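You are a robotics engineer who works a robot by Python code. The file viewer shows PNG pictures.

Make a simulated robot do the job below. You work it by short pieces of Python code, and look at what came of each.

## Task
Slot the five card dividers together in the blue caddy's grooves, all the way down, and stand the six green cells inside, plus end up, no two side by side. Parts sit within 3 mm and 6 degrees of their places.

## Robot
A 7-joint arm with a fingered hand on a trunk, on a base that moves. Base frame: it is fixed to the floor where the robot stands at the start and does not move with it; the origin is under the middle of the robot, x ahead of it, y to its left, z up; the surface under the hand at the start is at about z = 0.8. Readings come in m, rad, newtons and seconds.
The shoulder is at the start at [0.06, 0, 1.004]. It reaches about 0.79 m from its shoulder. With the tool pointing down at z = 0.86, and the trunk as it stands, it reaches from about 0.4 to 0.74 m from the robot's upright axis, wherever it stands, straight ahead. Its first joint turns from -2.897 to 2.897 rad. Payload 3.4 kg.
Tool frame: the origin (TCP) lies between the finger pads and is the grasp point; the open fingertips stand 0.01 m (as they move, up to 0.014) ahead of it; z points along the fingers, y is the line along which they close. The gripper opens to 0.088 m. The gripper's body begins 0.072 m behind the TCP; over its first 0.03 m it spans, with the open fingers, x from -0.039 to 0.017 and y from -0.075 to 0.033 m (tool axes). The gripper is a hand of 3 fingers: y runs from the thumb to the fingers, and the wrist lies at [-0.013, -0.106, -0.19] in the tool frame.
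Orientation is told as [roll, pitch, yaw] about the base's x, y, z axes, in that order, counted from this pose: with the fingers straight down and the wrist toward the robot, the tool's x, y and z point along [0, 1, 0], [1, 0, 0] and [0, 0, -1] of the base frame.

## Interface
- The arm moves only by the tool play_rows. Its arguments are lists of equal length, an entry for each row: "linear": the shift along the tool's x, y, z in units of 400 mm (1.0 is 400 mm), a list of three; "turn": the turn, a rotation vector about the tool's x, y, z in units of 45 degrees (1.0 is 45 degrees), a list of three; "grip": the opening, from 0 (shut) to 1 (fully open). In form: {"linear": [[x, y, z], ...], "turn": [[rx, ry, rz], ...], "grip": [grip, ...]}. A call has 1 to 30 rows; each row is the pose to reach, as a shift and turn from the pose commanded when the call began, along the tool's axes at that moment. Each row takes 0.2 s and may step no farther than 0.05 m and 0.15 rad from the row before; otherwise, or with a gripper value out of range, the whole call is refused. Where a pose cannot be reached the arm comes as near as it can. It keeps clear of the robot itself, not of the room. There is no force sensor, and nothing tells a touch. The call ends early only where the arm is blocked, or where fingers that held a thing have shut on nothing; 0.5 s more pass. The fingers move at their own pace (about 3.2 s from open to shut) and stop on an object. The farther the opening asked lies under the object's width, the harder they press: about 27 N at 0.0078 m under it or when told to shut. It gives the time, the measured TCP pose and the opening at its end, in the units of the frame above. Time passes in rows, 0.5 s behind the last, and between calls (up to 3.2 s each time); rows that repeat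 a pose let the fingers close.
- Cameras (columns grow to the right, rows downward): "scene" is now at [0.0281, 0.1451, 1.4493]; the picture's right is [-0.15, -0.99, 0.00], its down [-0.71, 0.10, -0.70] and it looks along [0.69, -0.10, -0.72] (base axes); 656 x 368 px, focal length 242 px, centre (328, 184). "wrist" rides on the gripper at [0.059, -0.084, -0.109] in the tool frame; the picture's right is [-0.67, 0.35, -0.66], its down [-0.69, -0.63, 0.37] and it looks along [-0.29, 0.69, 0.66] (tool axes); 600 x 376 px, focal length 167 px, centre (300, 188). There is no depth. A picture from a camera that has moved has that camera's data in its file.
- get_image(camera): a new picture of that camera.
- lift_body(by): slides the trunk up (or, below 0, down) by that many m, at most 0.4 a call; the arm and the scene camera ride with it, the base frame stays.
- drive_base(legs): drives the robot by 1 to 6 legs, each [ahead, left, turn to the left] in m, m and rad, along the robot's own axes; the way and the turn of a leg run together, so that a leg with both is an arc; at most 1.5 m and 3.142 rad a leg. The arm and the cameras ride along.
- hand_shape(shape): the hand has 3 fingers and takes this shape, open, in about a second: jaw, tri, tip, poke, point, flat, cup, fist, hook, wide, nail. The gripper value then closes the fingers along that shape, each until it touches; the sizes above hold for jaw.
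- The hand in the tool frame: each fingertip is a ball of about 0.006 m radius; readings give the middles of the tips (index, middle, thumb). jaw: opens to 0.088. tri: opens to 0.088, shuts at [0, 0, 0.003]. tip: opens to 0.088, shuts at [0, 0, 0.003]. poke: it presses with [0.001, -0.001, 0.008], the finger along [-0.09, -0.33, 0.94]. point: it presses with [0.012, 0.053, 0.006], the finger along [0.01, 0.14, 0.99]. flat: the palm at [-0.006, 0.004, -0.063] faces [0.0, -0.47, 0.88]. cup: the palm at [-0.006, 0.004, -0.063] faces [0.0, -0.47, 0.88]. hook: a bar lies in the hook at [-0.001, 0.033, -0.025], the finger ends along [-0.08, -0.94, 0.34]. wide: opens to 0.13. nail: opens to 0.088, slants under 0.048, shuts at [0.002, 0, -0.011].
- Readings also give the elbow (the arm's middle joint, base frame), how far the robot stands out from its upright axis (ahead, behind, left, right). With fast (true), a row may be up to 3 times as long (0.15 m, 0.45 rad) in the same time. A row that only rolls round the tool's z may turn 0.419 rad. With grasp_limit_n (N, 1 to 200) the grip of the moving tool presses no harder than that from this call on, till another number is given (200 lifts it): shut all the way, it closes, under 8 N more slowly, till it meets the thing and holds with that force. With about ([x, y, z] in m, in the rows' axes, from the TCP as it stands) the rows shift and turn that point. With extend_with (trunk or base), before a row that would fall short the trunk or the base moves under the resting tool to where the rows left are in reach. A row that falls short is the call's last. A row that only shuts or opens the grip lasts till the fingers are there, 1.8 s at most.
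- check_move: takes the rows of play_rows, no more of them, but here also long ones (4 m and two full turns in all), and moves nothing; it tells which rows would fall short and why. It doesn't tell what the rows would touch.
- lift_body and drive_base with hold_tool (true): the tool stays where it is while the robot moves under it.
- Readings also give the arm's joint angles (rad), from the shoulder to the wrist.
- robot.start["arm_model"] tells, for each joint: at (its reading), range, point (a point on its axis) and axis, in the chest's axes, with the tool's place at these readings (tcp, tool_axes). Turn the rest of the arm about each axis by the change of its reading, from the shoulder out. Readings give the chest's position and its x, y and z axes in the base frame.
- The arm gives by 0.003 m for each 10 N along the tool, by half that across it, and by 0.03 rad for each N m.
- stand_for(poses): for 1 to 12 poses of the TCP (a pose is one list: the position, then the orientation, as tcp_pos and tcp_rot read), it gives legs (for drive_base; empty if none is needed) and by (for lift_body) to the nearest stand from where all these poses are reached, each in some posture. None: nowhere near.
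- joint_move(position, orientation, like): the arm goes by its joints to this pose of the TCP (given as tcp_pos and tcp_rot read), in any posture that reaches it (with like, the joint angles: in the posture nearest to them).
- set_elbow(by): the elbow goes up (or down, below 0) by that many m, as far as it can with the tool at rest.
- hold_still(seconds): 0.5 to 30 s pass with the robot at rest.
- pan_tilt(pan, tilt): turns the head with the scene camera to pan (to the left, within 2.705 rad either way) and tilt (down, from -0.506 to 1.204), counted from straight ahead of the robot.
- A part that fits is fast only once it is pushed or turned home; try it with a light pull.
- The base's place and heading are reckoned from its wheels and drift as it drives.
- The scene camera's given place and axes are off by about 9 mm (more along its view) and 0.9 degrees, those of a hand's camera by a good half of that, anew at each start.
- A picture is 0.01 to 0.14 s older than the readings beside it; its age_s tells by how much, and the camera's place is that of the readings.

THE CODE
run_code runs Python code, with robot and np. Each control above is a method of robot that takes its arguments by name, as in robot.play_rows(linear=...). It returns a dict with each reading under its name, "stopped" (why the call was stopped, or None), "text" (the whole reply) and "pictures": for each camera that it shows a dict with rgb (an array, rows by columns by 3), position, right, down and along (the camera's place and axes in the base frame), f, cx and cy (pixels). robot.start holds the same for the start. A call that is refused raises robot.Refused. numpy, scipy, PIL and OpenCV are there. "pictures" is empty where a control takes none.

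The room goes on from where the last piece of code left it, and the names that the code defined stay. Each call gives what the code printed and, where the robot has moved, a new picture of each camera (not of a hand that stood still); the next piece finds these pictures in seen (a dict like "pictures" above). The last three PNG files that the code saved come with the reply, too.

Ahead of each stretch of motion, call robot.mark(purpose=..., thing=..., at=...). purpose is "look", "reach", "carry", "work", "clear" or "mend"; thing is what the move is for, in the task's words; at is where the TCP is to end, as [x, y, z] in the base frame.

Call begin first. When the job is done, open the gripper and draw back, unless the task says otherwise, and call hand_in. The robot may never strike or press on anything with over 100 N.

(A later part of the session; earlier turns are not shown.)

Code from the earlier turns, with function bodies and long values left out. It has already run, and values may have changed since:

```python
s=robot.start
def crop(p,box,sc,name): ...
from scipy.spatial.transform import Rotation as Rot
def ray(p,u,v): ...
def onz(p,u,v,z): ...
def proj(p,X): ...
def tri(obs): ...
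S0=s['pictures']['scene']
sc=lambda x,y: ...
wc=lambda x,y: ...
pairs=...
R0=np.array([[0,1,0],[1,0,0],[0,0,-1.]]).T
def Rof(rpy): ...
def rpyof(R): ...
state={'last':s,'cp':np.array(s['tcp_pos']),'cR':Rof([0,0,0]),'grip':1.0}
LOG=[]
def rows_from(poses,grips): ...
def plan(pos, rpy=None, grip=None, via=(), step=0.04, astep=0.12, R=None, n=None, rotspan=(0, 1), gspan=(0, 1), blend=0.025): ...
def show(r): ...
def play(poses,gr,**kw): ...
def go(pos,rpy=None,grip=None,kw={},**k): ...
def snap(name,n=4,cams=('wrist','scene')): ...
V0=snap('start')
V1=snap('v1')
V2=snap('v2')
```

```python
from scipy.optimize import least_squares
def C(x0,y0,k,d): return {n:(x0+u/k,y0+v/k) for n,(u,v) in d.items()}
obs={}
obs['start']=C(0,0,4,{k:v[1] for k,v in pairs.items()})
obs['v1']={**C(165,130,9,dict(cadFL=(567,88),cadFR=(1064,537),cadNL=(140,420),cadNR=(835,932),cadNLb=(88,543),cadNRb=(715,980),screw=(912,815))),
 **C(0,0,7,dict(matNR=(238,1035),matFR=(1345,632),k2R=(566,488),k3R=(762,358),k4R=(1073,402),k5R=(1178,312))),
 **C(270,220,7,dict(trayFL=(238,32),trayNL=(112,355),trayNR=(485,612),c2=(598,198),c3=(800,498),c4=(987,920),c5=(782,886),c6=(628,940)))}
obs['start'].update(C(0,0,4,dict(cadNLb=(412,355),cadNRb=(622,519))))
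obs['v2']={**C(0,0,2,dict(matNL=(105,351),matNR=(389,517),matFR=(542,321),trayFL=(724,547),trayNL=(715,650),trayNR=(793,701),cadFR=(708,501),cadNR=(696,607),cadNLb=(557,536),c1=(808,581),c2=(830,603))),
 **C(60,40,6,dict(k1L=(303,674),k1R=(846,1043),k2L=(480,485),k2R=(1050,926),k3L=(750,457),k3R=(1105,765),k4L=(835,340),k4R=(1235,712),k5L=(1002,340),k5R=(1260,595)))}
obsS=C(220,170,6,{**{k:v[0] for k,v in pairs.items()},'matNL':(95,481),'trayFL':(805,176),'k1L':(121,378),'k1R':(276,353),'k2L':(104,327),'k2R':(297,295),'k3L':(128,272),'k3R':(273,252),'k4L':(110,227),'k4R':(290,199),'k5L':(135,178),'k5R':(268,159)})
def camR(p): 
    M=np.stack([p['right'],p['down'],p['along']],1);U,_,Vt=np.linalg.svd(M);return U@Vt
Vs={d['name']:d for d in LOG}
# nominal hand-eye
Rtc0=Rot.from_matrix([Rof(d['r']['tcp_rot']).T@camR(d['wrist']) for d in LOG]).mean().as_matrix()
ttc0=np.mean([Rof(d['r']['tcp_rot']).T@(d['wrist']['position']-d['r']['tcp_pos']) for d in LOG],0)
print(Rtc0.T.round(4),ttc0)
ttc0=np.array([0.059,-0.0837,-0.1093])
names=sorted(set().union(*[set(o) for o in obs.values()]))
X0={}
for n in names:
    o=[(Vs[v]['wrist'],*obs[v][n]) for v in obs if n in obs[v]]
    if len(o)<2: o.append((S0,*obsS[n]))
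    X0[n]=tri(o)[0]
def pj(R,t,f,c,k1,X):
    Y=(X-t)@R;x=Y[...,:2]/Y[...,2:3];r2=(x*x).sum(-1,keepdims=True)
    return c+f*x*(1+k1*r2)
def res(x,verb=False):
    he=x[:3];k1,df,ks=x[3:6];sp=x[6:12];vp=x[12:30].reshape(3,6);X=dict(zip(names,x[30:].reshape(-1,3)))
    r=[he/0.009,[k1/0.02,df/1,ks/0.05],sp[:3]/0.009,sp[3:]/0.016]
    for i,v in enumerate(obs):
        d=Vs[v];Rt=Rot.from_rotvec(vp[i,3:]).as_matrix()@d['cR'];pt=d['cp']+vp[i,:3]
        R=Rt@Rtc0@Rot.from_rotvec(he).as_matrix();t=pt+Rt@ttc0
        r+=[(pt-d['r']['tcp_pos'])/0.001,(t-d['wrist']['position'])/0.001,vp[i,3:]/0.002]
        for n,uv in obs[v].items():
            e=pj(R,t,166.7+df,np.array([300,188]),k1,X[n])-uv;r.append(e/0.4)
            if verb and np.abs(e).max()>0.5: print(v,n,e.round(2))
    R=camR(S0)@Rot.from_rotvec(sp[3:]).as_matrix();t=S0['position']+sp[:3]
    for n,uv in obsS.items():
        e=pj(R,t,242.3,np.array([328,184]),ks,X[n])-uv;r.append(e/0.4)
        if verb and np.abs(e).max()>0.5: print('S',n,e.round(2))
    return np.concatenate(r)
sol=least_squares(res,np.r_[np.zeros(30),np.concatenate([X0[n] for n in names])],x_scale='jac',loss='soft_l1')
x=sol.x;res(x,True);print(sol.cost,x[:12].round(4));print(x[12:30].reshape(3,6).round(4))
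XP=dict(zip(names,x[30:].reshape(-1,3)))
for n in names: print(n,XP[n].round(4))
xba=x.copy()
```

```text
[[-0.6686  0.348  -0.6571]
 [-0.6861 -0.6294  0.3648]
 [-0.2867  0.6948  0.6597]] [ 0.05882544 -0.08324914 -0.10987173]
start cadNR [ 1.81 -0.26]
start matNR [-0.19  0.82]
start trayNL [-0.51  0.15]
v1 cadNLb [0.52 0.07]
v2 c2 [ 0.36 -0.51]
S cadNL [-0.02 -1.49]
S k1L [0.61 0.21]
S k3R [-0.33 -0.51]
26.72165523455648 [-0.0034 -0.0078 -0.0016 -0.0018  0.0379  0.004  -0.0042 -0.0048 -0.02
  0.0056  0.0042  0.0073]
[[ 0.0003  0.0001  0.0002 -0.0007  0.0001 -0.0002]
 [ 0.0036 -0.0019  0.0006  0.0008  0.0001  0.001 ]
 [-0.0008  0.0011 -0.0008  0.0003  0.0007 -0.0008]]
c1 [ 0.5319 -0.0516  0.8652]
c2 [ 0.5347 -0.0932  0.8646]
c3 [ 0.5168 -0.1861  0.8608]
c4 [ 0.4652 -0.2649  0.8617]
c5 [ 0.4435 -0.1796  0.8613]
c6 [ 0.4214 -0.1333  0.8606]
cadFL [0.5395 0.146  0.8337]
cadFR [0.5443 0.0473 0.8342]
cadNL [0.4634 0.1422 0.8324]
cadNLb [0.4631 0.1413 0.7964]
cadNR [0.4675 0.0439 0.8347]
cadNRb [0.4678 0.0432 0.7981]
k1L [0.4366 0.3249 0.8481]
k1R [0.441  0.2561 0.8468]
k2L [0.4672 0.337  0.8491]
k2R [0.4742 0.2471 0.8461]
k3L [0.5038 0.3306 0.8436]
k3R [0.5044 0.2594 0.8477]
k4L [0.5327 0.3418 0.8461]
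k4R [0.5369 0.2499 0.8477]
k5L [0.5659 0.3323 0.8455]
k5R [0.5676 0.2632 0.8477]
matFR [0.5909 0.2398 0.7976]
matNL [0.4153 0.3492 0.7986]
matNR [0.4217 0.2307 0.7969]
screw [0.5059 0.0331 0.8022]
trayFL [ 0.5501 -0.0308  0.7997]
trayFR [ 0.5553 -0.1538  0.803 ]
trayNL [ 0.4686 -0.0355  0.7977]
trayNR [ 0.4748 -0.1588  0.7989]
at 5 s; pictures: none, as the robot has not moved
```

```python
src='''
import numpy as np, cv2, itertools
from PIL import Image
from scipy.spatial.transform import Rotation as Rot
from scipy.optimize import least_squares
from scipy.ndimage import map_coordinates, gaussian_filter1d
def rv(v): return cv2.Rodrigues(np.asarray(v,float))[0]
def Rz(a): return rv([0,0,a])
P={};PRI={}
def setp(n,v,sig=None,mean=None):
    P[n]=np.atleast_1d(np.array(v,float))
    if sig is not None: PRI[n]=(P[n].copy() if mean is None else np.atleast_1d(np.array(mean,float)),np.ones(len(P[n]))*sig)
def toolpose(v,P=P):
    d=Vs[v];q=P['v_'+v];return d['cp']+q[:3],rv(q[3:])@d['cR']
def cam(v,P=P):
    if v.startswith('S:'):
        p=Vs[v[2:]]['scene'];q=P['scam']
        return camR(S0)@rv(q[3:]),S0['position']+q[:3],242.3,np.array([328,184.])
    pt,Rt=toolpose(v,P)
    return Rt@Rtc0@rv(P['he_r']),pt+Rt@(ttc0+P['he_t']),166.7+P['df'][0],np.array([300,188.])+P['dc']
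def pr(c,X):
    R,t,f,cc=c;Y=(np.asarray(X)-t)@R;return cc+f*Y[...,:2]/Y[...,2:3]
def img(v): return Vs[v[2:]]['scene']['avg'] if v.startswith('S:') else Vs[v]['wrist']['avg']
# objects: origin, rotation, low corner, high corner
def box(o,v,P=P):
    zt=P['zt'][0]
    if o=='caddy':
        x,y,a=P['cad'];w,l,h=P['cadD'];return np.array([x,y,zt]),Rz(a),np.array([-w/2,-l/2,0]),np.array([w/2,l/2,h])
    if o in('mat','tray'):
        x,y,a,w,l,h=P[o];return np.array([x,y,zt]),Rz(a),np.array([-w/2,-l/2,0]),np.array([w/2,l/2,h])
    # cards: 'L:name' / 'K:name'; origin at the middle of the top edge; x across, y along, z up
    k,n=o.split(':');Ll,Ls,H,T=P['cardD'];L=Ll if k=='L' else Ls;q=P[n]
    p,R=q[:3],rv(q[3:])
    if n.startswith('h_'):
        pt,Rt=toolpose(v[2:] if v.startswith('S:') else v,P);Rb=Rt@R0.T;p=pt+Rb@p;R=Rb@R
    return p,R,np.array([-T/2,-L/2,-H]),np.array([T/2,L/2,0])
def bpts(b,U): return b[0]+(b[2]+U*(b[3]-b[2]))@b[1].T
def sil(b,t):
    c=b[1].T@(t-b[0]);vis=[[c[k]<b[2][k],c[k]>b[3][k]] for k in range(3)];E=[]
    for k in range(3):
        i,j=[a for a in range(3) if a!=k]
        for si in(0,1):
            for sj in(0,1):
                a=np.zeros(3);a[i]=si;a[j]=sj;e=a.copy();e[k]=1
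                E.append((a,e,int(vis[i][si])+int(vis[j][sj])))
    return E
def is_table(c): return (c[1]>95)&(abs(c[1]-c[0]-10)<14)&(abs(c[2]-c[1])<14)
def is_blue(c): return (c[2]-c[0]>22)&(c[2]>1.45*c[0])&(c[2]>1.25*c[1])
def is_mat(c): return (c[1]<115)&(c[2]-c[0]>3)&(c[2]-c[0]<35)&(abs(c[1]-c[0])<10)&(c[1]>30)
def is_card(c): return (c[0]-c[2]>18)&(c[0]>c[1])
def measure(v,o,rng=2.5,sp=2.0,margin=2.5):
    I=img(v);c=cam(v);b=box(o,v);ctr=pr(c,bpts(b,np.full(3,.5)));out=[]
    ss=np.arange(-rng-3,rng+3.01,0.25)
    for a,e,k in sil(b,c[1]):
        if k!=1: continue
        if min(((bpts(b,a)-c[1])@c[0])[2],((bpts(b,e)-c[1])@c[0])[2])<0.02: continue
        A,B=pr(c,bpts(b,a)),pr(c,bpts(b,e));L=np.linalg.norm(B-A)
        if L<2*margin+1: continue
        n=np.array([B[1]-A[1],A[0]-B[0]])/L
        if n@(A-ctr)<0: n=-n
        for t in np.linspace(margin/L,1-margin/L,min(80,max(2,int(L/sp)))):
            U=a+t*(e-a);u=pr(c,bpts(b,U))
            if not(6<u[0]<I.shape[1]-6 and 6<u[1]<I.shape[0]-6): continue
            if not v.startswith('S:') and HM[int(u[1]),int(u[0])]: continue
            if ':' in o:
                yy=(U[1]-.5)*2*b[3][1]
                if o[0]=='L' and U[2]>.99 and min(abs(yy-np.array([-.022,0,.022])))<0.0065: continue
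                if o[0]=='K' and U[2]<.01 and min(abs(yy-np.array([-.011,.011])))<0.0065: continue
            pts=u+ss[:,None]*n-0.5
            pf=np.stack([map_coordinates(I[...,ch],[pts[:,1],pts[:,0]],order=1) for ch in range(3)],1)
            g=(pf[:,2]-pf[:,0]) if ':' in o else pf[:,0]
            dg=gaussian_filter1d(g,2,order=1);m=np.abs(ss)<=rng
            i=np.argmax(np.where(m,dg,-1e9))
            if abs(ss[i])>=rng or dg[i]<2: continue
            ci,co=pf[i-9],pf[i+10]
            if o=='caddy': ok=is_blue(ci) and is_table(co)
            elif ':' in o: ok=is_card(ci) and (is_table(co) or is_mat(co) or is_blue(co))
            else: ok=is_mat(ci) and is_table(co)
            if not ok: continue
            w=np.clip(dg[i-8:i+9]-0.5*dg[i],0,None);s0=(w*ss[i-8:i+9]).sum()/w.sum()
            out.append(np.r_[U,u+s0*n,n])
    return np.array(out).reshape(-1,7)
M={};PTS=[];EXTRA=[]
def solve(keys,free,sig=0.35,verb=True,pts=None,extra=None):
    sizes=[len(P[n]) for n in free];idx=np.r_[0,np.cumsum(sizes)]
    pts=PTS if pts is None else pts;extra=EXTRA if extra is None else extra
    vs=sorted({k[0] for k in keys}|{p[0] for p in pts})
    def un(x):
        Q=dict(P)
        for i,n in enumerate(free): Q[n]=x[idx[i]:idx[i+1]]*1e-3
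        return Q
    def f(x,rep=False):
        Q=un(x);r=[];cs={v:cam(v,Q) for v in vs}
        for v,o in keys:
            m=M[v,o]
            if not len(m): continue
            e=((pr(cs[v],bpts(box(o,v,Q),m[:,:3]))-m[:,3:5])*m[:,5:]).sum(1);r.append(e/sig)
            if rep: print('  ',v,o,len(e),'mean %.2f rms %.2f'%(e.mean(),e.std()),end=';')
        for v,fn,uv,sg in pts: r.append((pr(cs[v],fn(Q))-uv)/sg)
        r=[np.concatenate(r)] if r else []
        if r: r[0]=np.sign(r[0])*np.sqrt(np.log1p(r[0]**2))
        for n in free:
            if n in PRI: r.append((Q[n]-PRI[n][0])/PRI[n][1])
            if n.startswith('v_'):
                d=Vs[n[2:]];pt,Rt=toolpose(n[2:],Q)
                if 'Rm' not in d: d['Rm']=Rof(d['r']['tcp_rot']);d['Rm2']=camR(d['wrist'])@Rtc0.T
                r+=[(pt-d['r']['tcp_pos'])/0.001,(pt+Rt@ttc0-d['wrist']['position'])/0.001,cv2.Rodrigues(Rt@d['Rm'].T)[0].ravel()/0.002,cv2.Rodrigues(Rt@d['Rm2'].T)[0].ravel()/0.002]
        for fn in extra: r.append(np.atleast_1d(fn(Q)))
        return np.concatenate(r)
    x0=np.concatenate([P[n] for n in free])*1e3
    def jac(x):
        f0=f(x);J=np.empty((len(f0),len(x)))
        for i in range(len(x)):
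            y=x.copy();y[i]+=0.02;J[:,i]=(f(y)-f0)/0.02
        return J
    so=least_squares(f,x0,jac=jac,x_scale='jac',max_nfev=25)
    Q=un(so.x)
    for n in free: P[n]=Q[n].copy()
    sd=np.sqrt(np.diag(np.linalg.pinv(so.jac.T@so.jac)))
    if verb:
        f(so.x,True);print('cost',round(so.cost,1))
        for i,n in enumerate(free): print(n,(P[n]*1e3).round(1),'+-',sd[idx[i]:idx[i+1]].round(1))
def overlay(v,objs,bx,k,name,dots=True,lines=(),gamma=1):
    I=(255*(np.clip(img(v),0,255)/255)**gamma).astype(np.uint8)
    im=np.array(Image.fromarray(I).crop(bx).resize(((bx[2]-bx[0])*k,(bx[3]-bx[1])*k),Image.BICUBIC));c=cam(v)
    T=lambda u:tuple(int(a) for a in np.round(((u-np.array(bx[:2]))*k-0.5)*16))
    for o in objs:
        b=box(o,v)
        for a,e,n in sil(b,c[1]):
            if n: cv2.line(im,T(pr(c,bpts(b,a))),T(pr(c,bpts(b,e))),(255,0,0),1,cv2.LINE_AA,4)
        if dots and (v,o) in M:
            for m in M[v,o]: cv2.circle(im,T(m[3:5]),24,(0,255,0),-1,cv2.LINE_AA,4)
    for A,B in lines: cv2.line(im,T(pr(c,A)),T(pr(c,B)),(255,255,0),1,cv2.LINE_AA,4)
    Image.fromarray(im).save(name)
HM=np.zeros((376,600),np.uint8)
cv2.fillPoly(HM,[np.array([(355,152),(420,170),(460,196),(520,170),(600,160),(600,376),(455,376),(420,295),(378,240),(325,260),(303,250),(315,215),(335,195),(320,170)])],1)
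'''
exec(src)
setp('he_r',xba[:3],0.009,[0,0,0]);setp('he_t',[0,0,0],0.004);setp('df',[0],0.1);setp('dc',[0,0],0.3)
setp('scam',xba[6:12],[.012,.012,.015,.016,.016,.016],np.zeros(6))
for i,v in enumerate(['start','v1','v2']): setp('v_'+v,xba[12+6*i:18+6*i])
setp('zt',0.797,0.01);setp('cad',[0.5038,0.0948,0.045]);setp('cadD',[0.0765,0.0985,0.037])
setp('mat',[0.503,0.2945,0.054,0.170,0.119,0.001],[1,1,1,1,1,0.0005]);setp('tray',[0.512,-0.095,0.05,0.082,0.123,0.001],[1,1,1,1,1,0.0005])
setp('cardD',[0.092,0.070,0.049,0.003],[.003,.003,.003,.0005])
kinds={1:'K',2:'L',3:'K',4:'L',5:'K'}
for i in range(1,6):
    c=(XP[f'k{i}L']+XP[f'k{i}R'])/2;setp(f'r{i}',[c[0],c[1],0.847,0,0,0.052],[.01,.01,.01,.002,.04,.01])
rack=[f'{kinds[i]}:r{i}' for i in range(1,6)]
keys=[(v,o) for v in ['start','v1','v2','S:start'] for o in ['caddy','mat','tray']]+[(v,o) for v in ['v1','v2'] for o in rack]
for n in ['c1','c2','c3','c4','c5','c6']:
    setp(n,XP[n])
    for v in obs:
        if n in obs[v]: PTS.append((v,(lambda Q,n=n:Q[n]),np.array(obs[v][n]),0.4))
    PTS.append(('S:start',(lambda Q,n=n:Q[n]),np.array(obsS[n]),0.4))
EXTRA.append(lambda Q:np.array([(Q[f'r{i}'][2]-Q['cardD'][2]-Q['zt'][0]-Q['mat'][5])/0.0002 for i in range(1,6)]))
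free=['he_r','df','dc','scam','v_start','v_v1','v_v2','zt','cad','cadD','mat','tray','cardD']+[f'r{i}' for i in range(1,6)]+[f'c{i}' for i in range(1,7)]
import time;t0=time.time()
def meas_all(keys,**k):
    for v,o in keys:
        m=measure(v,o,**k)
        if ':r' in o: m=m[(m[:,2]>0.15)]
        M[v,o]=m
for it in range(3):
    meas_all(keys);solve(keys,free,verb=it==2)
print(time.time()-t0)
overlay('v2',rack+['mat'],(50,80,290,270),6,'a.png');overlay('v1',['caddy'],(165,130,300,250),9,'b.png');overlay('v1',rack+['mat'],(0,0,200,150),7,'c.png')
```

```text
start caddy 78 mean 0.03 rms 0.24;   start mat 74 mean 0.02 rms 0.11;   start tray 72 mean 0.05 rms 0.08;   v1 caddy 108 mean -0.09 rms 0.23;   v1 mat 116 mean -0.02 rms 0.14;   v1 tray 61 mean -0.19 rms 0.43;   v2 caddy 42 mean 0.09 rms 0.11;   v2 mat 195 mean -0.00 rms 0.10;   v2 tray 64 mean -0.02 rms 0.14;   S:start caddy 28 mean 0.24 rms 0.14;   S:start mat 54 mean 0.09 rms 0.11;   S:start tray 45 mean 0.03 rms 0.14;   v1 K:r1 21 mean -0.01 rms 0.14;   v1 L:r2 39 mean 0.02 rms 0.14;   v1 K:r3 25 mean 0.04 rms 0.13;   v1 L:r4 12 mean 0.22 rms 0.54;   v1 K:r5 46 mean 0.11 rms 0.24;   v2 K:r1 72 mean -0.02 rms 0.10;   v2 L:r2 54 mean 0.04 rms 0.27;   v2 K:r3 22 mean -0.09 rms 0.10;   v2 L:r4 35 mean -0.05 rms 0.14;   v2 K:r5 45 mean 0.18 rms 0.39;cost 141.9
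he_r [-5.  -7.6  3. ] +- [2.  1.5 1.7]
df [66.7] +- [97.4]
dc [-208.1  180.1] +- [217.6 274.9]
scam [ -4.6  -5.2 -18.4   7.1   3.4  13.1] +- [3.1 3.6 2.8 5.2 4.4 2. ]
v_start [ 0.2  0.2  0.6  0.6  1.6 -1.3] +- [0.6 0.6 0.6 1.  1.1 1. ]
v_v1 [ 5.7 -1.   0.9  2.7  2.1  0. ] +- [0.4 0.4 0.4 0.9 1.1 0.9]
v_v2 [ 2.   3.1 -0.3  1.2  0.5 -0.2] +- [0.4 0.5 0.5 0.9 1.1 0.9]
zt [795.8] +- [0.8]
cad [505.9  95.4  44.3] +- [0.6 0.6 2.8]
cadD [76.4 98.9 37.6] +- [0.2 0.3 0.2]
mat [507.3 296.7  48.3 171.8 120.7   1.8] +- [0.6 0.7 2.3 0.6 0.4 0.4]
tray [515.2 -95.1  46.4  84.  123.9   1.9] +- [0.9 0.8 2.8 0.4 0.4 0.3]
cardD [92.5 70.1 50.1  2.6] +- [0.3 0.3 0.4 0.2]
r1 [ 4.423e+02  2.933e+02  8.479e+02  1.000e-01 -5.900e+00  5.130e+01] +- [0.5 0.7 0.7 1.9 3.9 2.7]
r2 [ 4.747e+02  2.948e+02  8.478e+02 -3.000e-01  4.100e+00  5.300e+01] +- [0.5 0.7 0.7 1.8 5.4 2.8]
r3 [ 5.069e+02  2.966e+02  8.478e+02  1.000e-01 -1.270e+01  4.990e+01] +- [0.6 0.7 0.7 2.  6.9 3.3]
r4 [5.392e+02 2.977e+02 8.478e+02 1.000e-01 1.490e+01 5.750e+01] +- [ 0.7  0.8  0.7  1.9 11.   4.2]
r5 [ 5.712e+02  3.002e+02  8.477e+02 -6.000e-01 -1.760e+01  4.040e+01] +- [ 0.8  0.8  0.7  1.9 10.9  5. ]
c1 [534.8 -51.6 864.1] +- [1.  1.  0.9]
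c2 [537.2 -93.4 863.5] +- [1. 1. 1.]
c3 [ 518.6 -186.9  859.2] +- [1.2 1.3 1.1]
c4 [ 466.6 -266.3  859.4] +- [1.2 1.5 1. ]
c5 [ 444.9 -180.   859.7] +- [1.  1.1 1. ]
c6 [ 422.8 -133.2  859.3] +- [0.8 1.  0.9]
3.914106845855713
at 5 s; pictures: a.png, b.png, c.png
```

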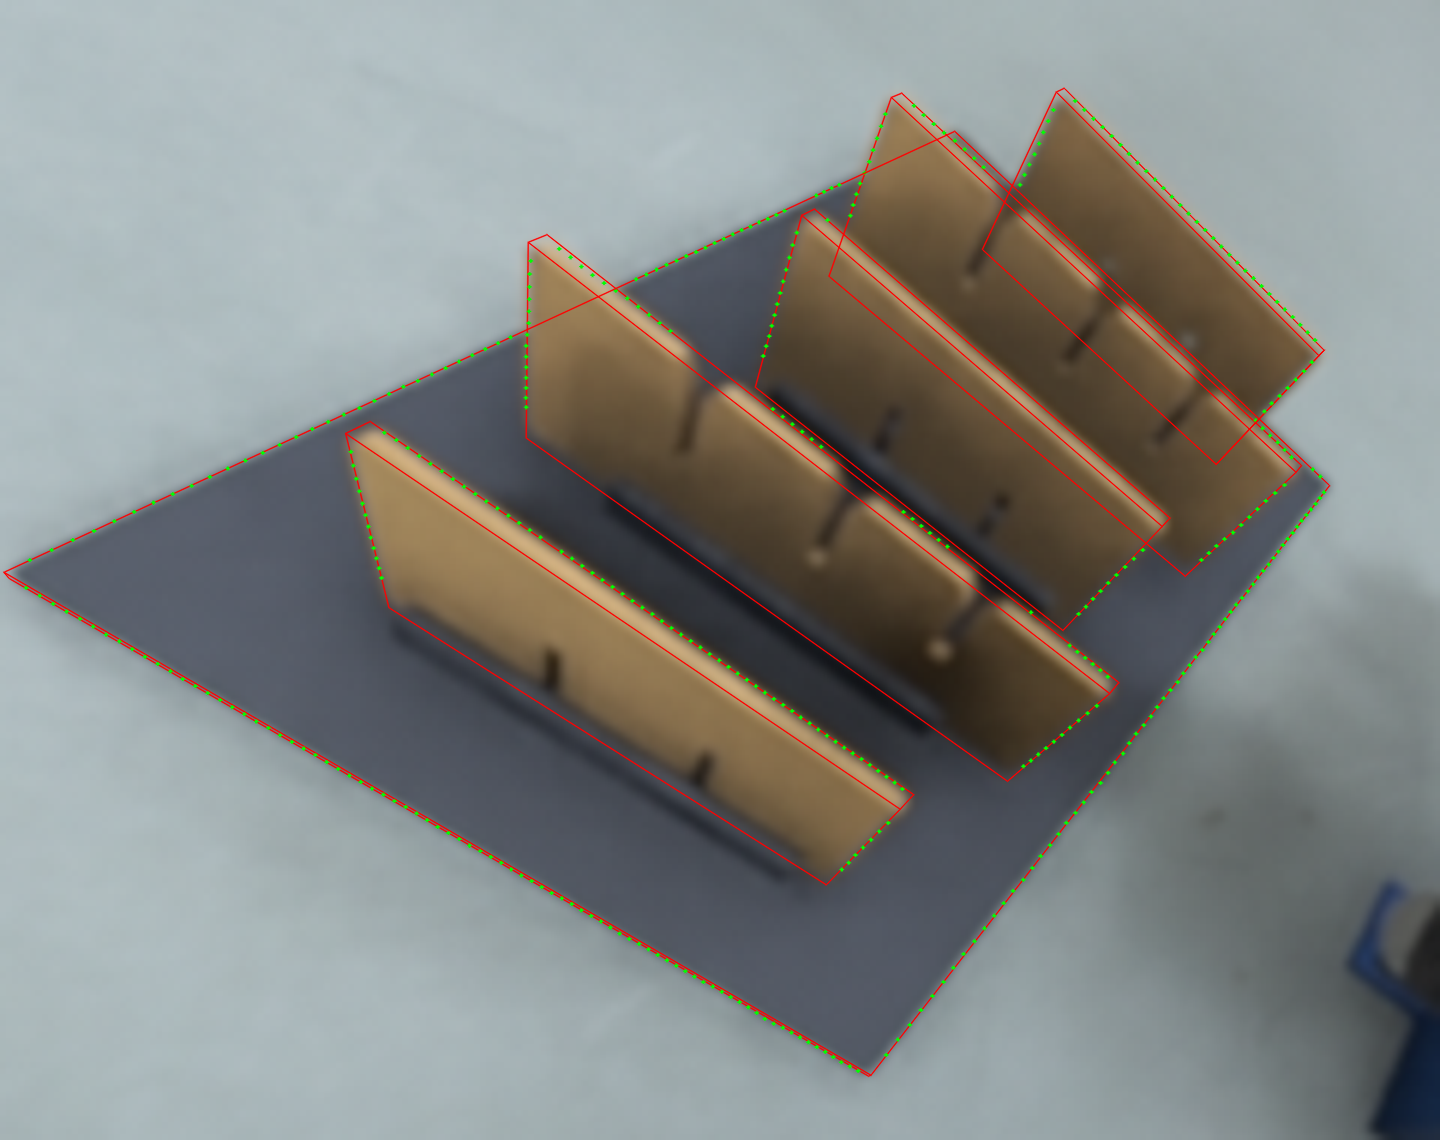

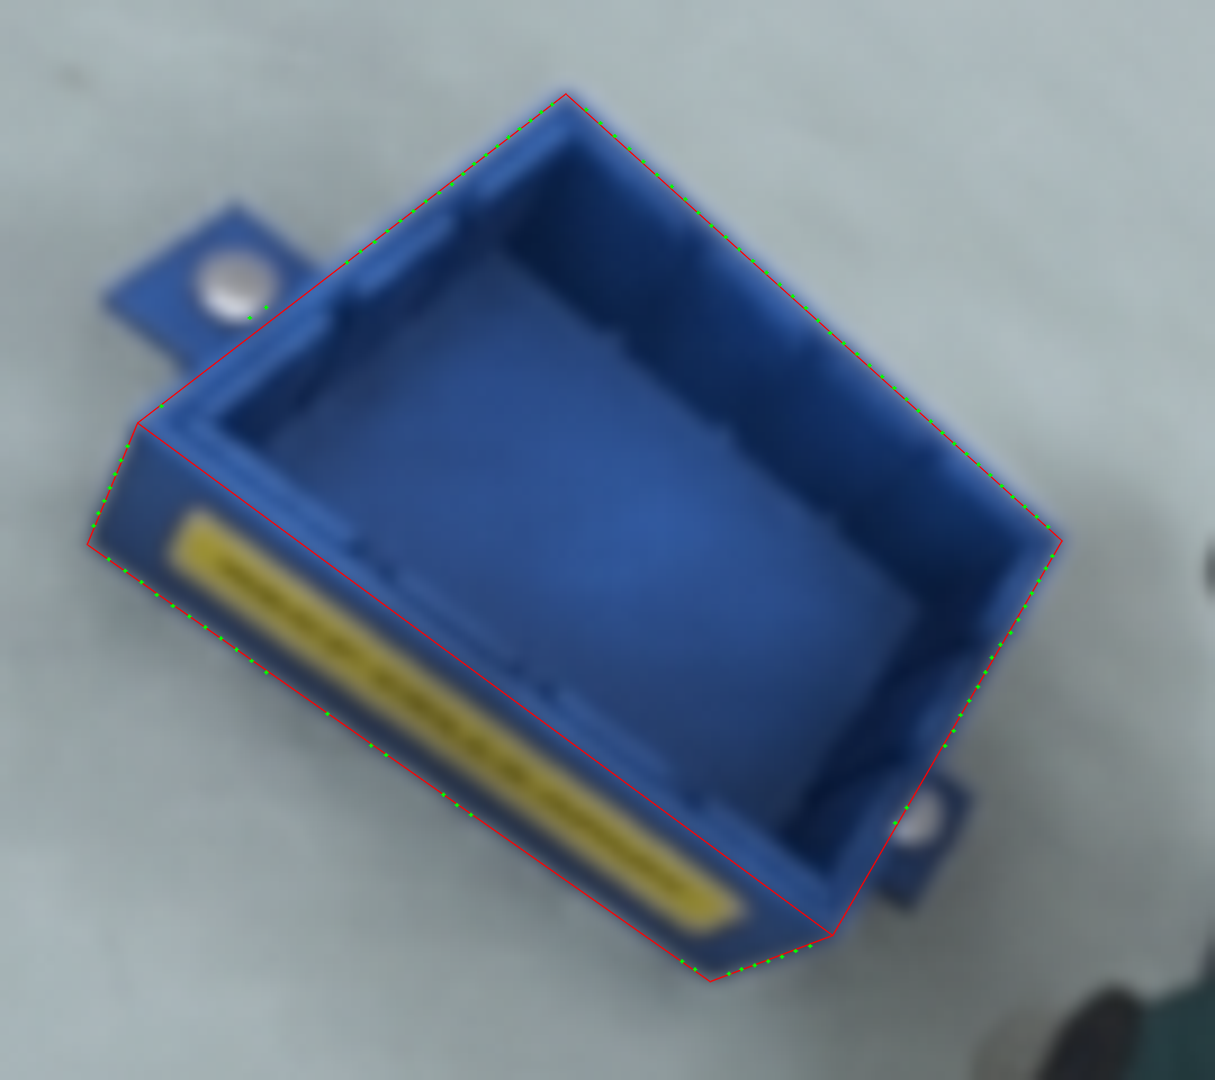

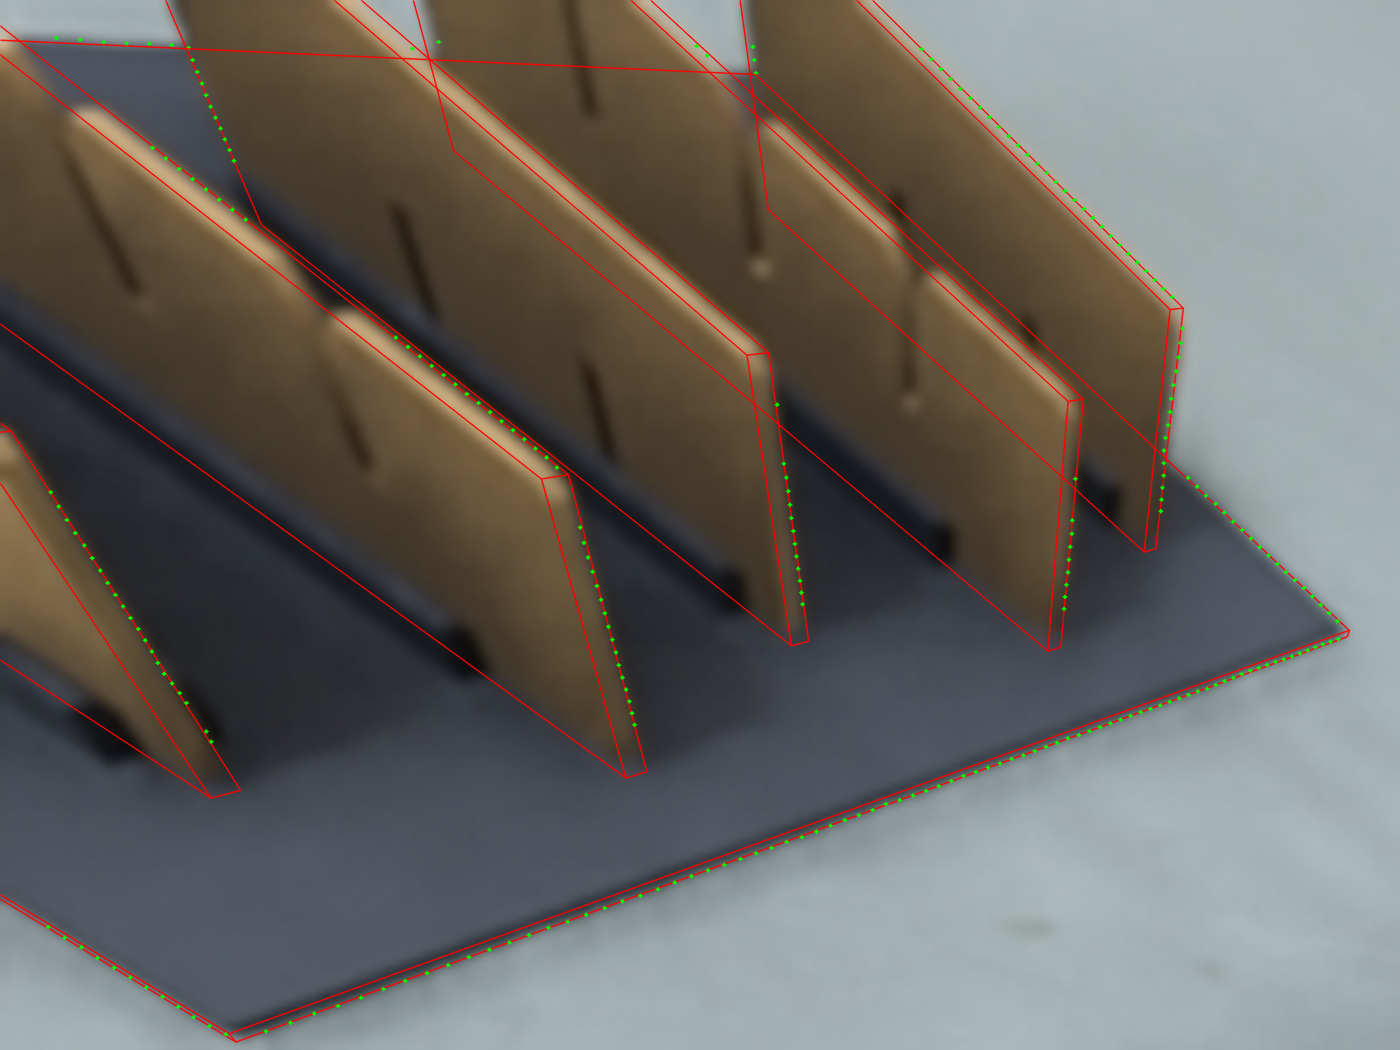

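```python
def tipview(v,bx=(255,165,345,290),k=6,r=0.006):
    im=np.array(Image.fromarray((255*(img(v)/255)**0.7).astype(np.uint8)).crop(bx).resize(((bx[2]-bx[0])*k,(bx[3]-bx[1])*k),Image.BICUBIC))
    c=cam(v);pt,Rt=toolpose(v)
    for t in Vs[v]['r']['fingertips']:
        X=pt+Rt@np.array(t);d=X-c[1];d/=np.linalg.norm(d);a=np.cross(d,[0,0,1]);a/=np.linalg.norm(a);b=np.cross(d,a)
        th=np.linspace(0,2*np.pi,40)[:,None]
        u=(pr(c,X+r*(np.cos(th)*a+np.sin(th)*b))-bx[:2])*k-.5
        for q in u: cv2.circle(im,tuple(int(z) for z in q.round()),1,(255,0,0),-1)
        print(v,t,pr(c,X).round(1))
    return im
Image.fromarray(np.hstack([tipview(v) for v in ['start','v1','v2']])).save('a.png')
```

```text
start [0.0049, 0.0488, 0.0016] [309.7 181.9]
start [-0.0092, 0.0501, 0.0032] [317.4 190.5]
start [0.0, -0.0501, 0.0013] [269.7 275. ]
v1 [0.0053, 0.0333, 0.0028] [304.  191.3]
v1 [-0.0083, 0.0328, 0.0034] [312.1 200.6]
v1 [0.0004, -0.0321, 0.0026] [279.7 251.2]
v2 [0.0057, 0.0213, 0.0037] [299.  199.3]
v2 [-0.0087, 0.0207, 0.0024] [309.4 208.9]
v2 [0.0001, -0.0209, 0.0016] [286.7 238.8]
at 5 s; pictures: a.png
```

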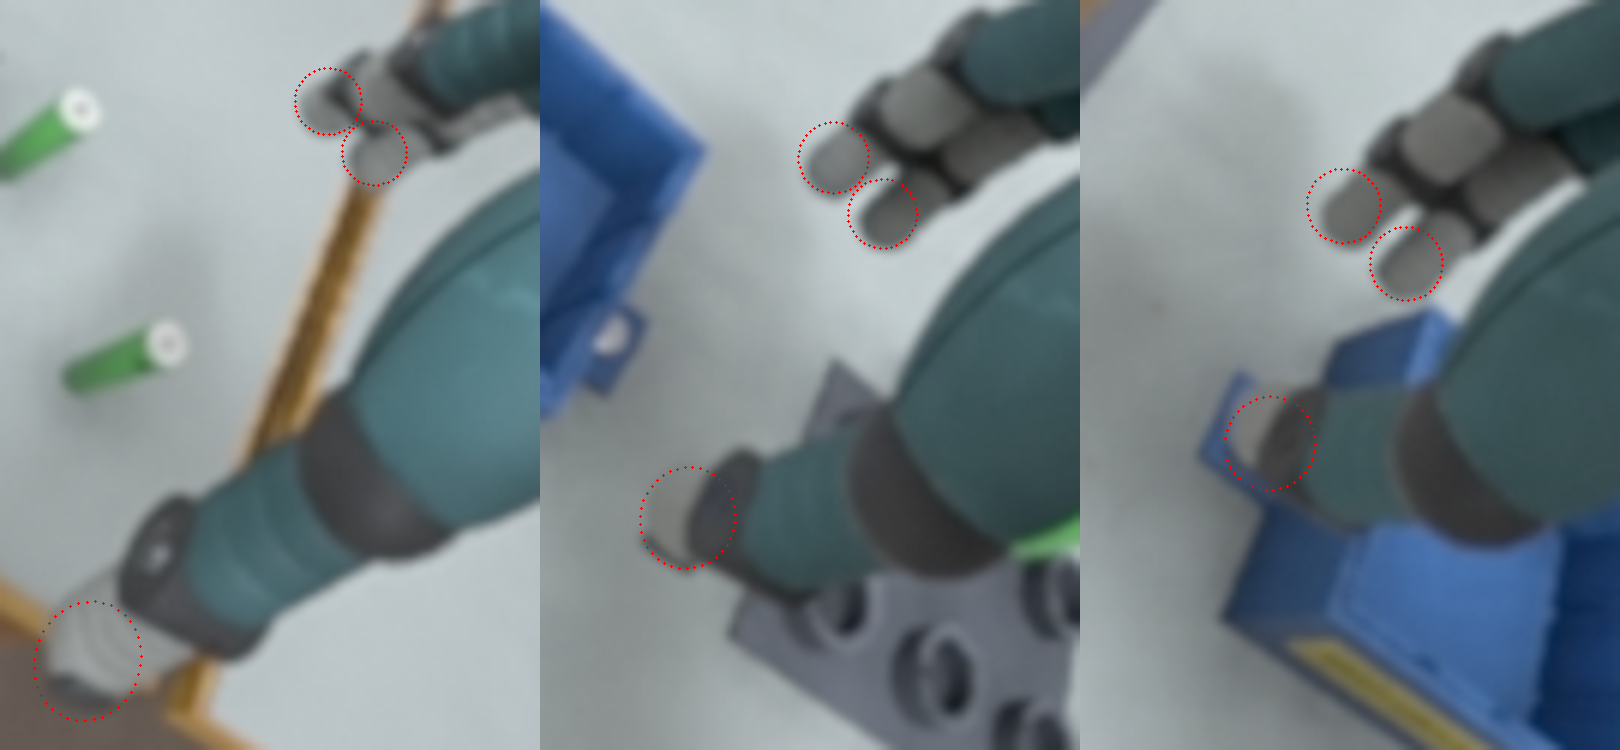

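```python
tipobs={'start':[(329,106),(377,157),(93,655)],'v1':[(836-540,163),(886-540,219),(690-540,517)],'v2':[(1349-1080,214),(1405-1080,266),(1276-1080,444)]}
TIPS=[]
for v,l in tipobs.items():
    for j,(a,b) in enumerate(l):
        t=np.array(Vs[v]['r']['fingertips'])
        TIPS.append((v,(lambda Q,v=v,t=t:toolpose(v,Q)[0]+toolpose(v,Q)[1]@t),np.array([255+a/6,165+b/6]),0.7))
PTS+=TIPS
setp('zt',P['zt'],0.004,0.8)
free.append('he_t')
for it in range(2):
    meas_all(keys);solve(keys,free,verb=it==1)
```

```text
Traceback (most recent call last):
  File "code10", line 12, in <module>
    meas_all(keys);solve(keys,free,verb=it==1)
                   ~~~~~^^^^^^^^^^^^^^^^^^^^^^
ValueError: all the input arrays must have same number of dimensions, but the array at index 0 has 1 dimension(s) and the array at index 41 has 2 dimension(s)
at 5 s; pictures: none, as the robot has not moved
```

```python
del PTS[-9:]
TIPS=[]
for v,l in tipobs.items():
    for j,(a,b) in enumerate(l):
        t=np.array(Vs[v]['r']['fingertips'][j])
        TIPS.append((v,(lambda Q,v=v,t=t:toolpose(v,Q)[0]+toolpose(v,Q)[1]@t),np.array([255+a/6,165+b/6]),0.7))
PTS+=TIPS
for it in range(2):
    meas_all(keys);solve(keys,free,verb=it==1)
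```

```text
start caddy 78 mean 0.03 rms 0.24;   start mat 75 mean 0.02 rms 0.10;   start tray 71 mean 0.05 rms 0.08;   v1 caddy 107 mean -0.09 rms 0.24;   v1 mat 116 mean -0.03 rms 0.13;   v1 tray 61 mean -0.18 rms 0.43;   v2 caddy 42 mean 0.09 rms 0.12;   v2 mat 195 mean 0.00 rms 0.09;   v2 tray 64 mean -0.02 rms 0.13;   S:start caddy 28 mean 0.24 rms 0.15;   S:start mat 54 mean 0.08 rms 0.11;   S:start tray 45 mean 0.03 rms 0.13;   v1 K:r1 21 mean -0.01 rms 0.14;   v1 L:r2 40 mean 0.02 rms 0.14;   v1 K:r3 25 mean 0.05 rms 0.14;   v1 L:r4 12 mean 0.22 rms 0.55;   v1 K:r5 46 mean 0.11 rms 0.27;   v2 K:r1 73 mean -0.02 rms 0.10;   v2 L:r2 54 mean 0.04 rms 0.26;   v2 K:r3 22 mean -0.08 rms 0.09;   v2 L:r4 35 mean -0.05 rms 0.13;   v2 K:r5 46 mean 0.19 rms 0.41;cost 143.4
he_r [-8.5 -6.9  4.1] +- [1.9 1.5 1.6]
df [3.8] +- [97.8]
dc [-166.5 -128.3] +- [217.  273.1]
scam [ -1.9  -2.3 -17.8   4.5   7.   14.8] +- [3.2 3.6 3.  5.2 4.4 2. ]
v_start [-0.2  0.6  0.7  1.4  1.4 -0.5] +- [0.6 0.6 0.6 1.  1.1 1. ]
v_v1 [ 5.3 -1.2  1.   2.9  1.9  0.4] +- [0.4 0.4 0.4 0.9 1.1 0.9]
v_v2 [ 2.1  2.7 -0.4  1.3 -0.1 -0.1] +- [0.5 0.5 0.5 0.9 1.1 0.9]
zt [796.] +- [1.]
cad [506.1  96.   41.2] +- [0.7 0.6 2.7]
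cadD [76.2 98.8 37.5] +- [0.2 0.3 0.2]
mat [508.  297.   44.2 171.  120.5   1.9] +- [0.7 0.7 2.2 0.6 0.4 0.4]
tray [514.6 -94.4  43.3  83.6 123.7   2. ] +- [0.9 0.7 2.7 0.4 0.4 0.3]
cardD [92.3 70.  50.   2.5] +- [0.3 0.3 0.4 0.2]
r1 [443.3 293.9 848.    0.   -3.8  47.7] +- [0.6 0.7 1.  1.9 3.9 2.6]
r2 [ 4.756e+02  2.953e+02  8.479e+02 -4.000e-01  6.200e+00  5.000e+01] +- [0.6 0.7 1.  1.8 5.2 2.7]
r3 [ 5.077e+02  2.970e+02  8.478e+02  1.000e-01 -1.180e+01  4.710e+01] +- [0.7 0.7 1.  2.  6.9 3.3]
r4 [5.399e+02 2.979e+02 8.479e+02 2.000e-01 1.460e+01 5.530e+01] +- [ 0.7  0.8  1.   1.9 11.   4.2]
r5 [ 5.717e+02  3.003e+02  8.478e+02 -3.000e-01 -1.800e+01  3.990e+01] +- [ 0.8  0.8  1.   1.9 11.1  5. ]
c1 [534.5 -50.9 864.2] +- [1.  1.  1.1]
c2 [536.7 -92.7 863.6] +- [1.1 1.  1.2]
c3 [ 517.9 -186.   859.3] +- [1.2 1.3 1.3]
c4 [ 465.8 -265.1  859.7] +- [1.2 1.5 1.3]
c5 [ 444.5 -178.9  859.9] +- [1.  1.1 1.2]
c6 [ 422.6 -132.   859.6] +- [0.9 1.  1.2]
he_t [ 1.6  1.4 -0.1] +- [0.5 0.6 0.9]
at 5 s; pictures: none, as the robot has not moved
```

```python
g=P['r2'][:3]+Rz(0.047)@np.array([0,0.0045,-0.006])
robot.mark(purpose='reach',thing='first long card divider',at=g.tolist())
go([g[0],g[1],0.864],[0,0,0.047],grip=0.2,via=[[g[0],g[1]-0.01,0.885]])
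def view(name,objs,freeobj=(),like=None,verb=True,n=4):
    d=snap(name,n=n);Vs[name]=d
    dp=0.5*(np.array(d['r']['tcp_pos'])+d['wrist']['position']-d['cR']@ttc0)-d['cp']
    setp('v_'+name,np.r_[dp,Rot.from_matrix(Rof(d['r']['tcp_rot'])@d['cR'].T).as_rotvec()])
    print('reading-cmd',(P['v_'+name]*1e3).round(1))
    fitview(name,objs,freeobj,verb)
def fitview(name,objs,freeobj=(),verb=True):
    ks=[(name,o) for o in objs]
    for it,rng in enumerate([4,2.5,2]):
        meas_all(ks,rng=rng);solve(ks,['v_'+name]+list(freeobj),verb=verb and it==2,pts=[],extra=[],sig=[1.5,0.5,0.35][it])
view('v3',['mat','caddy']+rack)
overlay('v3',rack+['mat'],(170,130,400,320),6,'a.png')
```

```text
t 6.2 stopped None pos [0.4775, 0.3008, 0.8607] rot [-0.005, 0.004, 0.045] w 0.0162 cmd [0.4754 0.2998 0.864 ] [0.    0.    0.047]
   tips [[0.0051, 0.0101, 0.0024], [-0.0091, 0.0139, 0.0026], [0.0009, -0.0086, 0.0005]] q [-0.293, 0.574, 0.55, 1.728, -1.194, 0.717, 1.525] chest [0.0005, -0.0006, 1.0067]
reading-cmd [ 1.8  0.7 -2.4 -5.2  3.8 -2. ]
   v3 mat 153 mean 0.03 rms 0.14;   v3 caddy 56 mean 0.01 rms 0.24;   v3 K:r1 41 mean 0.23 rms 0.35;   v3 L:r2 21 mean -0.24 rms 0.90;   v3 K:r3 3 mean -0.51 rms 0.07;   v3 L:r4 14 mean -0.75 rms 0.30;   v3 K:r5 23 mean 0.27 rms 0.51;cost 91.7
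v_v3 [ 4.9  1.9 -1.3 -1.7  4.2 -0.3] +- [0.1 0.1 0.1 0.7 0.8 0.4]
at 6 s; pictures: scene, wrist, a.png
```

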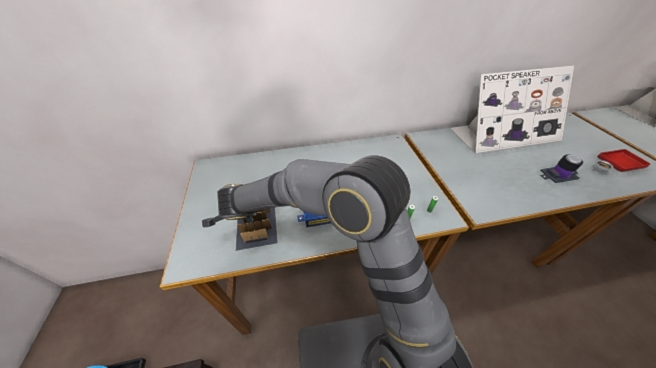

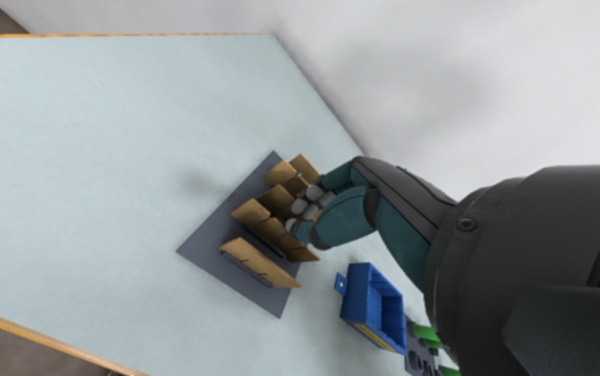

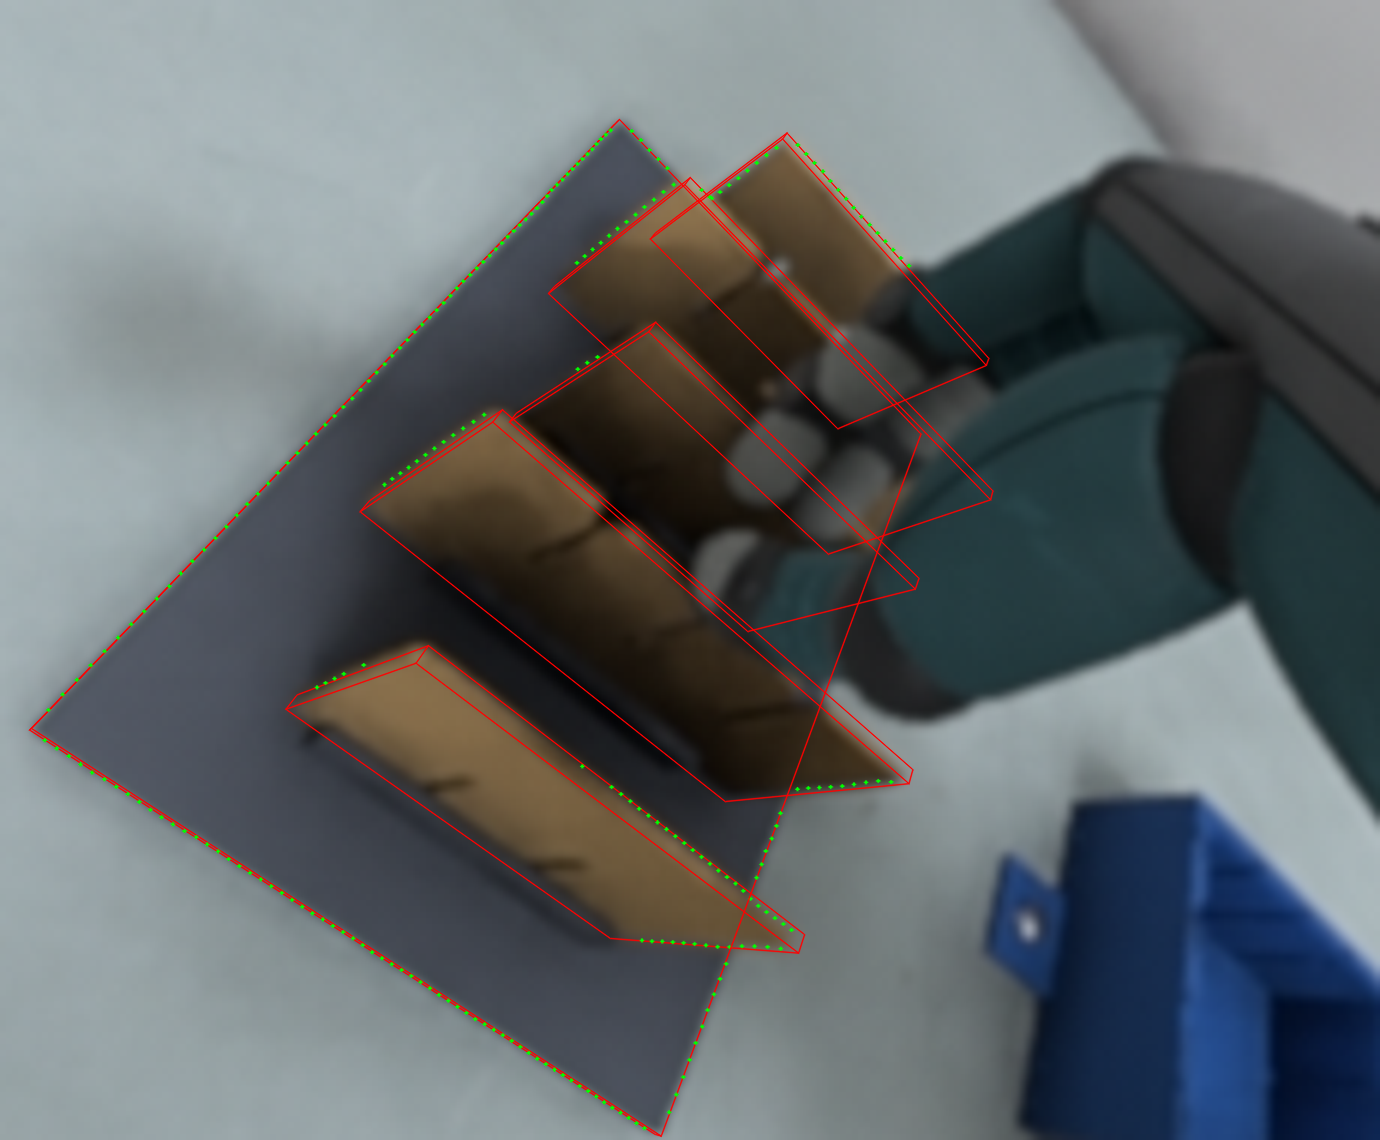

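```python
i0=src.index('def solve(');i1=src.index('def overlay(')
src=src.replace('y[i]+=0.02;J[:,i]=(f(y)-f0)/0.02','y[i]+=1e-5;J[:,i]=(f(y)-f0)/1e-5')
exec(src[src.index('def solve('):src.index('def overlay(')])
p=robot.get_image(camera='wrist')['pictures']['wrist']
print('change since snap',np.abs(cv2.GaussianBlur(p['rgb']-img('v3'),(0,0),1)).max(),p['position'],Vs['v3']['wrist']['position'])
keys+=[('v3',o) for o in ['mat','caddy']+rack];free.append('v_v3')
for it in range(3):
    meas_all(keys);solve(keys,free,verb=it==2)
overlay('v3',rack+['mat','caddy'],(170,130,420,360),5,'a.png')
Image.fromarray(tipview('v3',(255,165,365,275),9)).save('b.png')
```

```text
change since snap 9.099033 [0.3905 0.3552 0.9717] [0.3905 0.3552 0.9717]
   start caddy 78 mean 0.01 rms 0.24;   start mat 74 mean 0.01 rms 0.10;   start tray 71 mean 0.05 rms 0.08;   v1 caddy 104 mean -0.10 rms 0.24;   v1 mat 114 mean -0.02 rms 0.09;   v1 tray 62 mean -0.20 rms 0.47;   v2 caddy 42 mean 0.07 rms 0.12;   v2 mat 195 mean 0.01 rms 0.09;   v2 tray 64 mean -0.03 rms 0.12;   S:start caddy 28 mean 0.25 rms 0.15;   S:start mat 54 mean 0.05 rms 0.11;   S:start tray 45 mean 0.04 rms 0.14;   v1 K:r1 20 mean -0.05 rms 0.16;   v1 L:r2 40 mean 0.03 rms 0.18;   v1 K:r3 25 mean 0.00 rms 0.08;   v1 L:r4 11 mean 0.06 rms 0.12;   v1 K:r5 46 mean 0.10 rms 0.26;   v2 K:r1 72 mean -0.06 rms 0.11;   v2 L:r2 52 mean 0.10 rms 0.32;   v2 K:r3 22 mean -0.02 rms 0.11;   v2 L:r4 34 mean -0.02 rms 0.16;   v2 K:r5 46 mean 0.24 rms 0.39;   v3 mat 152 mean 0.02 rms 0.10;   v3 caddy 56 mean 0.02 rms 0.23;   v3 K:r1 45 mean 0.08 rms 0.27;   v3 L:r2 21 mean 0.09 rms 0.16;   v3 K:r3 3 mean -0.15 rms 0.06;   v3 L:r4 16 mean -0.14 rms 0.25;   v3 K:r5 23 mean 0.40 rms 0.62;cost 166.0
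he_r [ -5.4 -11.3  -1.1] +- [1.7 1.4 1.5]
df [-2.5] +- [97.5]
dc [66.3 84.9] +- [198.7 264.7]
scam [ -3.9  -6.  -18.1   2.9   2.   10. ] +- [3.2 3.5 2.9 5.1 4.2 1.9]
v_start [ 0.1 -0.   0.1  0.5  1.  -1. ] +- [0.6 0.6 0.6 1.  1.1 0.9]
v_v1 [ 3.6 -1.8  0.3  2.5  2.1 -0.2] +- [0.4 0.4 0.4 0.9 1.  0.8]
v_v2 [-0.7  1.4 -1.2  0.3 -0.9 -1. ] +- [0.4 0.4 0.4 0.8 1.  0.8]
zt [797.9] +- [0.9]
cad [501.3  96.2  48.5] +- [0.7 0.6 2.4]
cadD [75.9 98.4 37.3] +- [0.2 0.2 0.2]
mat [501.5 296.1  50.3 169.5 119.4   2.5] +- [0.8 0.6 2.  0.5 0.3 0.3]
tray [511.  -93.3  50.3  83.3 123.3   2. ] +- [0.9 0.8 2.6 0.4 0.4 0.3]
cardD [92.3 69.9 48.8  2.3] +- [0.2 0.2 0.3 0.1]
r1 [ 4.378e+02  2.929e+02  8.493e+02 -3.000e-01  3.800e+00  5.370e+01] +- [0.7 0.6 0.9 1.8 3.6 2.2]
r2 [470.2 294.7 849.2  -1.6  10.   54.2] +- [0.7 0.6 0.9 1.8 5.  2.3]
r3 [ 5.019e+02  2.963e+02  8.492e+02  2.000e-01 -5.000e+00  5.420e+01] +- [0.8 0.7 0.9 2.  6.3 2.9]
r4 [ 5.341e+02  2.977e+02  8.491e+02 -5.000e-01  1.510e+01  5.560e+01] +- [ 0.8  0.7  0.9  1.8 10.8  3.6]
r5 [565.6 300.  849.2  -0.9  -7.   45.5] +- [ 0.9  0.7  0.9  1.9 11.   4.7]
c1 [530.6 -49.9 865.8] +- [1.  1.  1.1]
c2 [533.2 -91.5 865.2] +- [1.1 1.  1.2]
c3 [ 515.1 -184.6  860.9] +- [1.2 1.3 1.3]
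c4 [ 463.7 -263.8  861.5] +- [1.2 1.4 1.2]
c5 [ 441.9 -178.1  861.7] +- [1.  1.1 1.2]
c6 [ 419.7 -131.6  861.4] +- [0.9 1.  1.1]
he_t [ 1.2 -0.9 -2.2] +- [0.5 0.6 0.8]
v_v3 [ 1.5  0.  -2.1 -2.6  4.1 -1.2] +- [0.5 0.5 0.4 0.9 1.  0.8]
v3 [0.0051, 0.0101, 0.0024] [296.5 208.1]
v3 [-0.0091, 0.0139, 0.0026] [307.6 214.9]
v3 [0.0009, -0.0086, 0.0005] [293.2 226.2]
at 6 s; pictures: a.png, b.png
```

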